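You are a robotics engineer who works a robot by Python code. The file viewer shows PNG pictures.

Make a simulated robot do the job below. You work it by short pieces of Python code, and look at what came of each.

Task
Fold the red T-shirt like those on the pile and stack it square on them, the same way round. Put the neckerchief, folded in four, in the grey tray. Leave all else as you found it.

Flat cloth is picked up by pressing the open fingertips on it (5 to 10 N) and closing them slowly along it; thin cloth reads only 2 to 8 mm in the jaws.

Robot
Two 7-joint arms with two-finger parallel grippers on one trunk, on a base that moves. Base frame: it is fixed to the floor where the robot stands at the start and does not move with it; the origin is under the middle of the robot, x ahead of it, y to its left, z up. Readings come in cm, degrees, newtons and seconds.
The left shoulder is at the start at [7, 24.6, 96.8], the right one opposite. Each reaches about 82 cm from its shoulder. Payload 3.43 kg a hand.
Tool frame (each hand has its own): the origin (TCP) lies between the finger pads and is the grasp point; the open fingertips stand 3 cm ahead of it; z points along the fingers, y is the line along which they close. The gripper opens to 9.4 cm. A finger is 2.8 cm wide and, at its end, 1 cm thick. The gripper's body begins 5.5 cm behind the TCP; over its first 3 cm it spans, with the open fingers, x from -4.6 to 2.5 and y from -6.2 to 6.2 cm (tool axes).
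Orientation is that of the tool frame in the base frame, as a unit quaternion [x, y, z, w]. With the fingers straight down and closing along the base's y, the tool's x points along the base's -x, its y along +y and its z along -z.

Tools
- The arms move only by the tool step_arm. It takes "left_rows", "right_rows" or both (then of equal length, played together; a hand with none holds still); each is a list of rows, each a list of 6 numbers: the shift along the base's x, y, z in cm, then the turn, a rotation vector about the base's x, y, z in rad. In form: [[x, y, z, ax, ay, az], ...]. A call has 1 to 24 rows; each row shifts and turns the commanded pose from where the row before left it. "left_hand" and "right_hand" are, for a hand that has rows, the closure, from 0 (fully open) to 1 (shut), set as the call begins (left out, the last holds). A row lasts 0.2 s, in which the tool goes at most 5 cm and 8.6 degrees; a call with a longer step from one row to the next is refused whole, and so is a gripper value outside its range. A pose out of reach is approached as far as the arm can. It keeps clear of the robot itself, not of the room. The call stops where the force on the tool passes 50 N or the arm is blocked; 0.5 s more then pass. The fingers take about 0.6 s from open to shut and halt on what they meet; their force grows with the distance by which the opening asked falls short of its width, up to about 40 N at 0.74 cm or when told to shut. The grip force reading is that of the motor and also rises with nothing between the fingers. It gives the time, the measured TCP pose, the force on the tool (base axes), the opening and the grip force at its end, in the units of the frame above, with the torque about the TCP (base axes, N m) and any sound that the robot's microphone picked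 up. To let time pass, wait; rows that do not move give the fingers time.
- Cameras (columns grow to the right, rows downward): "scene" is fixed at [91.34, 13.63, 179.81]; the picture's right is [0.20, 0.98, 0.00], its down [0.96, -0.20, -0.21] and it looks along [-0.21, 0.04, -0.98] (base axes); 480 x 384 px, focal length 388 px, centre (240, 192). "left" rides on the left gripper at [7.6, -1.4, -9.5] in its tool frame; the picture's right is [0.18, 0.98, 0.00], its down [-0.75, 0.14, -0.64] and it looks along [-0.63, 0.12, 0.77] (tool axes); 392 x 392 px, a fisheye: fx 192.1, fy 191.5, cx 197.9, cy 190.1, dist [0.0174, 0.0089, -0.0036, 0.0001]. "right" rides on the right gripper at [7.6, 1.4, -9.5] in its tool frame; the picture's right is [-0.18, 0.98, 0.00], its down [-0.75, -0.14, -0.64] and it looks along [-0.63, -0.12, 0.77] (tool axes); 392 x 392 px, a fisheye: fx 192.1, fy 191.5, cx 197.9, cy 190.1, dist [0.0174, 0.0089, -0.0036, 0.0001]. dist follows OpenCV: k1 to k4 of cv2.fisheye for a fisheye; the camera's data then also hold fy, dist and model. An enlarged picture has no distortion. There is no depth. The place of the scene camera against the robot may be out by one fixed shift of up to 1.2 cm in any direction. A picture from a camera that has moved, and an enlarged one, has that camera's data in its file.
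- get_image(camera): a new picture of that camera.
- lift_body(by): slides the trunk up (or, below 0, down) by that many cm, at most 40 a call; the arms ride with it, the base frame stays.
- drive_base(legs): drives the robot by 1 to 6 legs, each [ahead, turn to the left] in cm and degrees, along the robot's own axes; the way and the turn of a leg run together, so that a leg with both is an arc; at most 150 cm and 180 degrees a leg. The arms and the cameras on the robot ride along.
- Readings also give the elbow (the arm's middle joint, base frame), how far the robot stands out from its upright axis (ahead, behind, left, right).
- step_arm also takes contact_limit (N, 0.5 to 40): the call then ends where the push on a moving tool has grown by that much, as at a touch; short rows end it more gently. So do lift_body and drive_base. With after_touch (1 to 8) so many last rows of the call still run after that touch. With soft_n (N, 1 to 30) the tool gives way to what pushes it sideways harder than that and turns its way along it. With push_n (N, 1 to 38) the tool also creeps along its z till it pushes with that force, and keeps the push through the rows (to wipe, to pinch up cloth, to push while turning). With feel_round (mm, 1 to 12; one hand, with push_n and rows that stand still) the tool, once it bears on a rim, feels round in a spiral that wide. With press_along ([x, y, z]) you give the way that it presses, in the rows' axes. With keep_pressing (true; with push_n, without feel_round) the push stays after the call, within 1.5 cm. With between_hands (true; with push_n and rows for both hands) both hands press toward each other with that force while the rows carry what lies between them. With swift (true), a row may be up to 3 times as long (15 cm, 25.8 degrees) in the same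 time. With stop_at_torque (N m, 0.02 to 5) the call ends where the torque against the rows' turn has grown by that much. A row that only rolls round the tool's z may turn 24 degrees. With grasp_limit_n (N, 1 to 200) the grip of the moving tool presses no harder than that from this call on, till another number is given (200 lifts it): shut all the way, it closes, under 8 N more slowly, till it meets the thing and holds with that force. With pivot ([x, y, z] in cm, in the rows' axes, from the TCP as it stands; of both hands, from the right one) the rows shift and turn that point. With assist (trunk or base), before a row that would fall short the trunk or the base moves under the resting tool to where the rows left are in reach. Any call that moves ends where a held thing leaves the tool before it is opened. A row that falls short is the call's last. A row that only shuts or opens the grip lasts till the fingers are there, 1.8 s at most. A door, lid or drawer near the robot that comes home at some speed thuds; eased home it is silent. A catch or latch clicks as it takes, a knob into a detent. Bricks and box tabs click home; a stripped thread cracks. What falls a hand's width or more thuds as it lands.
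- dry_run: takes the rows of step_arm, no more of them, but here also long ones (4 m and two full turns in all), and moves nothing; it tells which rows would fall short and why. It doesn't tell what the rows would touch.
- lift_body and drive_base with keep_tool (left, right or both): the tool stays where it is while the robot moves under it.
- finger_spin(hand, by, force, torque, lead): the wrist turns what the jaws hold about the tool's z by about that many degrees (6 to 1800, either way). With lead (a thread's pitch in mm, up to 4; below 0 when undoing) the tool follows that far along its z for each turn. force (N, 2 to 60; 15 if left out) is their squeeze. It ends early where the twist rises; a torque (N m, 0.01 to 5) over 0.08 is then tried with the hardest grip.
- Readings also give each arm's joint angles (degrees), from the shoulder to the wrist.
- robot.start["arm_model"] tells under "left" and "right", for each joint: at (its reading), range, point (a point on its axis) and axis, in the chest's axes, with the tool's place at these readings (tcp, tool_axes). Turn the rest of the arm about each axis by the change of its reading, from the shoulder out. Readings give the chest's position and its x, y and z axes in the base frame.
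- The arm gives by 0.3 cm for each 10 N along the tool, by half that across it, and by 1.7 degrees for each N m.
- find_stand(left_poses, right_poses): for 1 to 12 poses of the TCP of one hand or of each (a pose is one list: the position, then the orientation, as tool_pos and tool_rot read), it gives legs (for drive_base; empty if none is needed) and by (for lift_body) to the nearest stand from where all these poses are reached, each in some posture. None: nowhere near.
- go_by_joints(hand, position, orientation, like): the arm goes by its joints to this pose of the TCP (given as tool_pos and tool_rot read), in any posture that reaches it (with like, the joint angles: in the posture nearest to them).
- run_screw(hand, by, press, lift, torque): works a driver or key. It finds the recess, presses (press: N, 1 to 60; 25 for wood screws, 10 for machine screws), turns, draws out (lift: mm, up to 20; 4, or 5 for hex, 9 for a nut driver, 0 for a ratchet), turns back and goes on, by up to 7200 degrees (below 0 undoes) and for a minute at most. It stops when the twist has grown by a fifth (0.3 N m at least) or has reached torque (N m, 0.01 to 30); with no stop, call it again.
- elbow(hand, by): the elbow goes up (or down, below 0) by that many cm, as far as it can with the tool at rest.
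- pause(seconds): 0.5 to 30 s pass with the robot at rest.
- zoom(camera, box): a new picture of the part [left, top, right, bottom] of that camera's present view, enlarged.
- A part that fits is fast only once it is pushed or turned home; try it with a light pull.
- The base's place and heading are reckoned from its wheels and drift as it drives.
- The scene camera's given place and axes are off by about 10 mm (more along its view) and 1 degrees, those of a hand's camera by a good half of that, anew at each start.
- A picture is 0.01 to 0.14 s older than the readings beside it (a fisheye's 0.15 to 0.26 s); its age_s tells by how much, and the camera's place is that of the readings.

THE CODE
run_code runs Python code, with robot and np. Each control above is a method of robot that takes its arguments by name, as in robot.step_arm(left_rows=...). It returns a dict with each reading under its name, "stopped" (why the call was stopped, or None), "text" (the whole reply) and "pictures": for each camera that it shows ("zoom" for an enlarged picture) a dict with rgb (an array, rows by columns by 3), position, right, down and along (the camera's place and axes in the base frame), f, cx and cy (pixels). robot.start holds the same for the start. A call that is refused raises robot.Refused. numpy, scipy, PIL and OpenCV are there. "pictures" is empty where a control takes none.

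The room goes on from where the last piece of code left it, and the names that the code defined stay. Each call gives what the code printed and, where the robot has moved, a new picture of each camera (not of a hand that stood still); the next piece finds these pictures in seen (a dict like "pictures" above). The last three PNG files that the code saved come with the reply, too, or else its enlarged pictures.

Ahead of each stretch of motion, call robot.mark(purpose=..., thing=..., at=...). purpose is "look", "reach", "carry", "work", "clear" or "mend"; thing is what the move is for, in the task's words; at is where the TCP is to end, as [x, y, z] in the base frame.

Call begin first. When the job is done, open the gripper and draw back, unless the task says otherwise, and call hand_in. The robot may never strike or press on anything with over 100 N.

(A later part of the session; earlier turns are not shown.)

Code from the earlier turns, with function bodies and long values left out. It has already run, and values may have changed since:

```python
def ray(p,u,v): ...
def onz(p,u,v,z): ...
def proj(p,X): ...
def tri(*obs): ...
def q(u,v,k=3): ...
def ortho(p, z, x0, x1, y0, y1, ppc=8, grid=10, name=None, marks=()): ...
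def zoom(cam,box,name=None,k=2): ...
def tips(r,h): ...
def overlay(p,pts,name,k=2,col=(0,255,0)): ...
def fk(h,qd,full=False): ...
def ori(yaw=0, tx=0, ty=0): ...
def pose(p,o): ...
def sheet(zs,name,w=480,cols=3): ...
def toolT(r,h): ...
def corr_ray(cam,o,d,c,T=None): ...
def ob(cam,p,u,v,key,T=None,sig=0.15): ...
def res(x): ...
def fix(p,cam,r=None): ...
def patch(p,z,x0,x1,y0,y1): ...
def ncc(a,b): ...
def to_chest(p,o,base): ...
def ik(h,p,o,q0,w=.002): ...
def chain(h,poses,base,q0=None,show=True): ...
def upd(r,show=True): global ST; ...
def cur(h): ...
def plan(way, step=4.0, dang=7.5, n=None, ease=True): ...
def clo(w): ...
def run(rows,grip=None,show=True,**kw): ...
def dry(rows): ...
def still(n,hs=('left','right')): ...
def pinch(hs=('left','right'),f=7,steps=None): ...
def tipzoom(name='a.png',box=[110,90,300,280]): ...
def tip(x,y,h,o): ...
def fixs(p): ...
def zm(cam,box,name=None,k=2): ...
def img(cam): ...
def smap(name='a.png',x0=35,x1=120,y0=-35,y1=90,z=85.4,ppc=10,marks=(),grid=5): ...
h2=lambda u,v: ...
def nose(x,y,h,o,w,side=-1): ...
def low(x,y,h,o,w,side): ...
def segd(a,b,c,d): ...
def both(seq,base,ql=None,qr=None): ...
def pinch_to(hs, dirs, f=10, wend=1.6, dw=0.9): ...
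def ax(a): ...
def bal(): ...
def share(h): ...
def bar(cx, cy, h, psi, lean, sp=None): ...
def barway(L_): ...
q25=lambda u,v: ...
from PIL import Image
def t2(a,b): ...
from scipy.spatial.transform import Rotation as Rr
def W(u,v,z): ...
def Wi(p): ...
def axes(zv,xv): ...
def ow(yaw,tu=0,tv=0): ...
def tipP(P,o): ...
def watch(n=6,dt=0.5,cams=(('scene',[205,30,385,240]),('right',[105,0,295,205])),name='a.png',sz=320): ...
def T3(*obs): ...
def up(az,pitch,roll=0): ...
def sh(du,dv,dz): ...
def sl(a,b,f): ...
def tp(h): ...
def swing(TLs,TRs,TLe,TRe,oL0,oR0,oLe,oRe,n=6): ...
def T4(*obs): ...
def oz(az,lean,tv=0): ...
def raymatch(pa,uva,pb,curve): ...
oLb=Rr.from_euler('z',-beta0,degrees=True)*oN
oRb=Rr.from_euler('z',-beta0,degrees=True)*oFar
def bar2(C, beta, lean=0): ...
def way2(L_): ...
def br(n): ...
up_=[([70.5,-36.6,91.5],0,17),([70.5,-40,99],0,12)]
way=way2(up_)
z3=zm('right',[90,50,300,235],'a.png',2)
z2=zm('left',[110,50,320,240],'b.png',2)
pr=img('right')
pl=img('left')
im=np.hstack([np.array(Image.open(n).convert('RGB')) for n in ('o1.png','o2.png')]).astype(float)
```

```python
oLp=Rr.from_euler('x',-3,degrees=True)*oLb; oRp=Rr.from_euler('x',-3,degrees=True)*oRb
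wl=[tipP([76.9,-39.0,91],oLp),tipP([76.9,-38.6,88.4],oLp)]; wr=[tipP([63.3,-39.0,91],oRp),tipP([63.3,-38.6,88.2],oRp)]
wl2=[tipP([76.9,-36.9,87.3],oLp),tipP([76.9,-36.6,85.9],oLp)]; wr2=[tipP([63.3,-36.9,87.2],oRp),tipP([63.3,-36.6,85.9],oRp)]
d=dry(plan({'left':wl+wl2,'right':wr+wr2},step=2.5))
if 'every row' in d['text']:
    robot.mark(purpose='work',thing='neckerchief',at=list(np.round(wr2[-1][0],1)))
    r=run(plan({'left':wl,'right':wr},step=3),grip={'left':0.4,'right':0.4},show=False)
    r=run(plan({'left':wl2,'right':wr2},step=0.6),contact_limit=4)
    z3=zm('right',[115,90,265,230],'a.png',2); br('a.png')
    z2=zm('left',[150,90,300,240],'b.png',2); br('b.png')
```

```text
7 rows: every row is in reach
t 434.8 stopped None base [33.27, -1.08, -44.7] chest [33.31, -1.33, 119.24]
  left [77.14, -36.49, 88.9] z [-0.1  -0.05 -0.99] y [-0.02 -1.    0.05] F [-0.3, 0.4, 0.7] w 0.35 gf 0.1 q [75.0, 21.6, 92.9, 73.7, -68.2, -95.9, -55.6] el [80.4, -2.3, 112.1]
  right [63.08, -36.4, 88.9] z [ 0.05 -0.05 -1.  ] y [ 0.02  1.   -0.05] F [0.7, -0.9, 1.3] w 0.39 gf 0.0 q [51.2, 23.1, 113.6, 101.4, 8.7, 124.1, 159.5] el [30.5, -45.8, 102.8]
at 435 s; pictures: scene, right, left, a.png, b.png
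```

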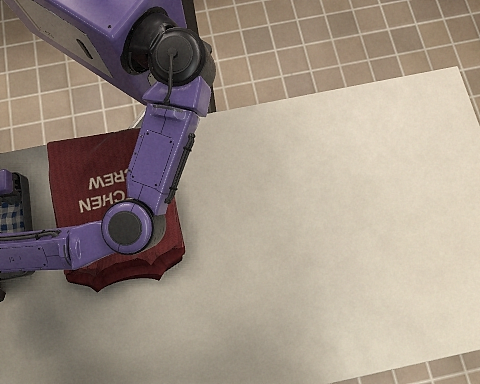

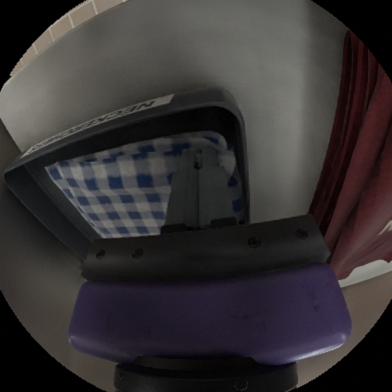

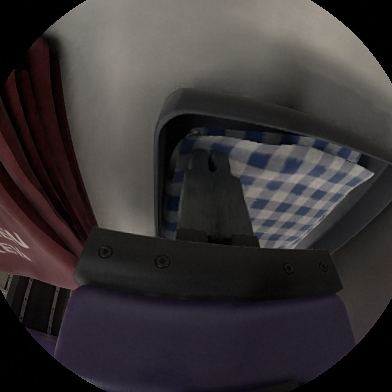

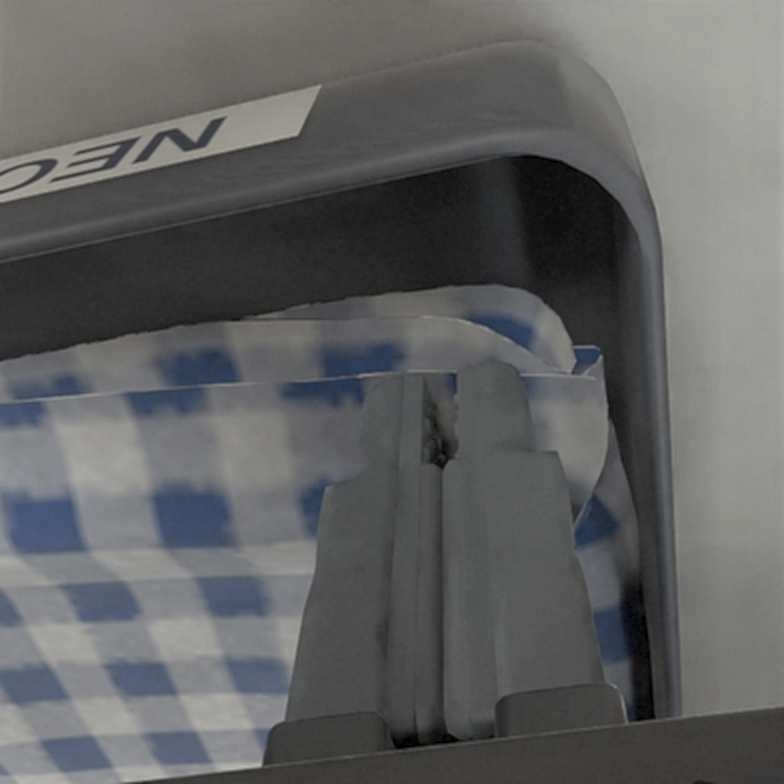

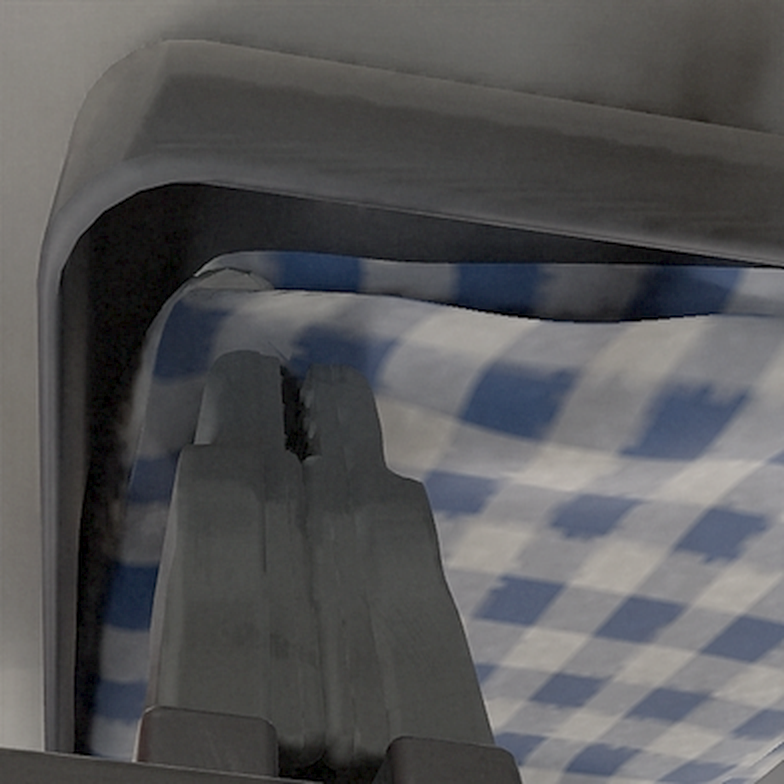

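```python
wl=[tipP([76.9,-36.8,92.5],oLp)]; wr=[tipP([63.3,-36.8,92.5],oRp)]
wl2=[tipP([77.5,-38,100],oLp),tipP([74,-33,113],oLp)]; wr2=[tipP([61.5,-38,100],oRp),tipP([55,-37,113],Rr.from_euler('z',15,degrees=True)*oRp)]
d=dry(plan({'left':wl+wl2,'right':wr+wr2},step=3))
if 'every row' in d['text']:
    robot.mark(purpose='clear',thing='neckerchief',at=list(np.round(wr2[-1][0],1)))
    r=run(plan({'left':wl,'right':wr},step=2.2),show=False)
    r=run(plan({'left':wl2,'right':wr2},step=3.5),grip={'left':9.4,'right':9.4})
    upd(robot.pause(seconds=1.5),False)
    pr=img('right'); pl=img('left')
    print(proj(pr,np.array([70,-45,86.])),proj(pl,np.array([70,-45,86.])))
    Image.fromarray(pr['rgb']).resize((784,784),Image.LANCZOS).save('a.png'); br('a.png')
    Image.fromarray(pl['rgb']).resize((784,784),Image.LANCZOS).save('b.png'); br('b.png')
```

```text
11 rows: every row is in reach
t 438.3 stopped None base [33.27, -1.08, -44.7] chest [33.35, -1.36, 119.26]
  left [74.33, -32.88, 115.95] z [-0.11 -0.05 -0.99] y [-0.02 -1.    0.05] F [-0.4, 0.3, -0.7] w 9.4 gf 0.0 q [104.0, 26.8, 96.7, 84.4, -30.2, -123.8, -32.3] el [81.6, 0.1, 126.2]
  right [54.74, -36.92, 115.95] z [ 0.07 -0.04 -1.  ] y [-0.24  0.97 -0.05] F [0.6, -0.4, -0.3] w 9.36 gf 0.0 q [89.5, 37.2, 117.7, 116.5, 38.2, 147.7, 141.4] el [27.6, -52.1, 120.4]
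[166.9461525  146.66151778] [249.92058532 108.03194308]
at 440 s; pictures: scene, right, left, a.png, b.png
```

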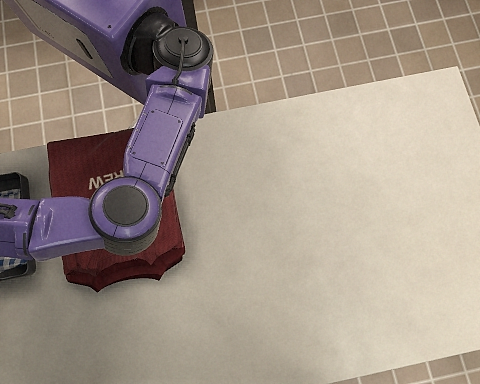

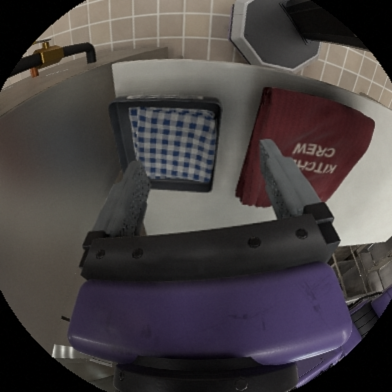

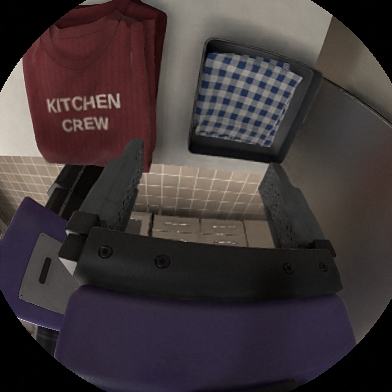

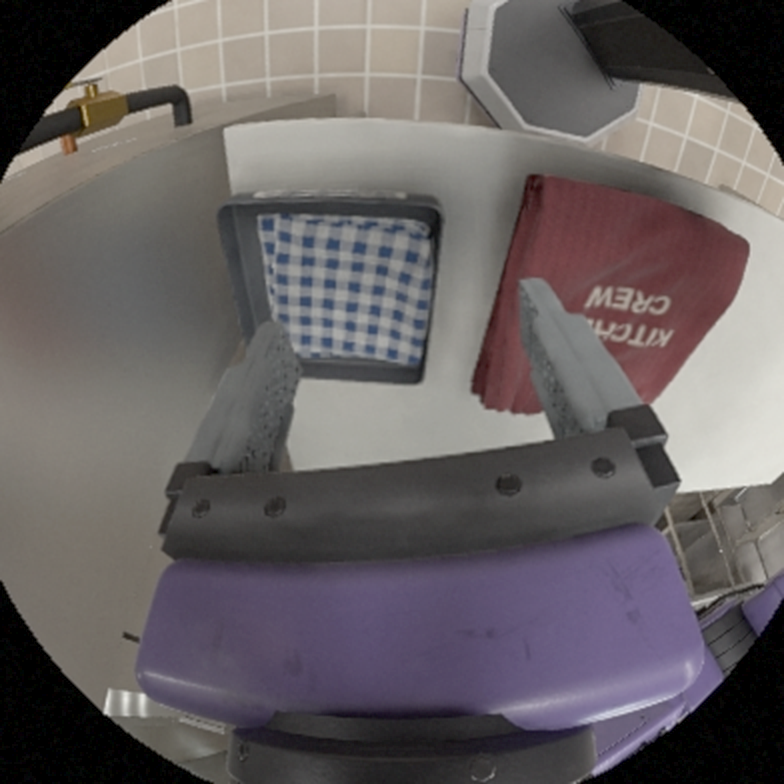

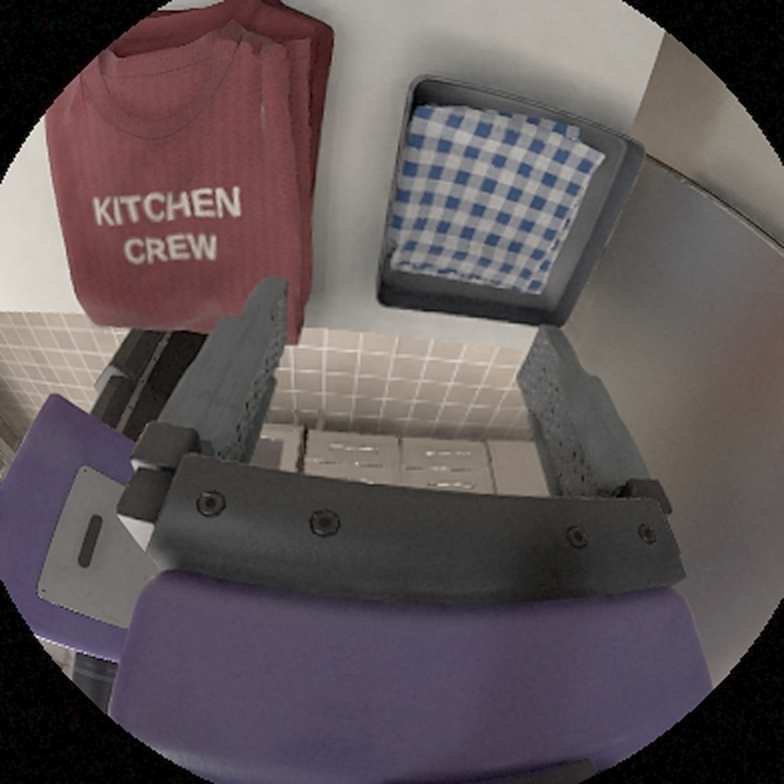

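Request:
hand_in()

```text
Handed in.
```

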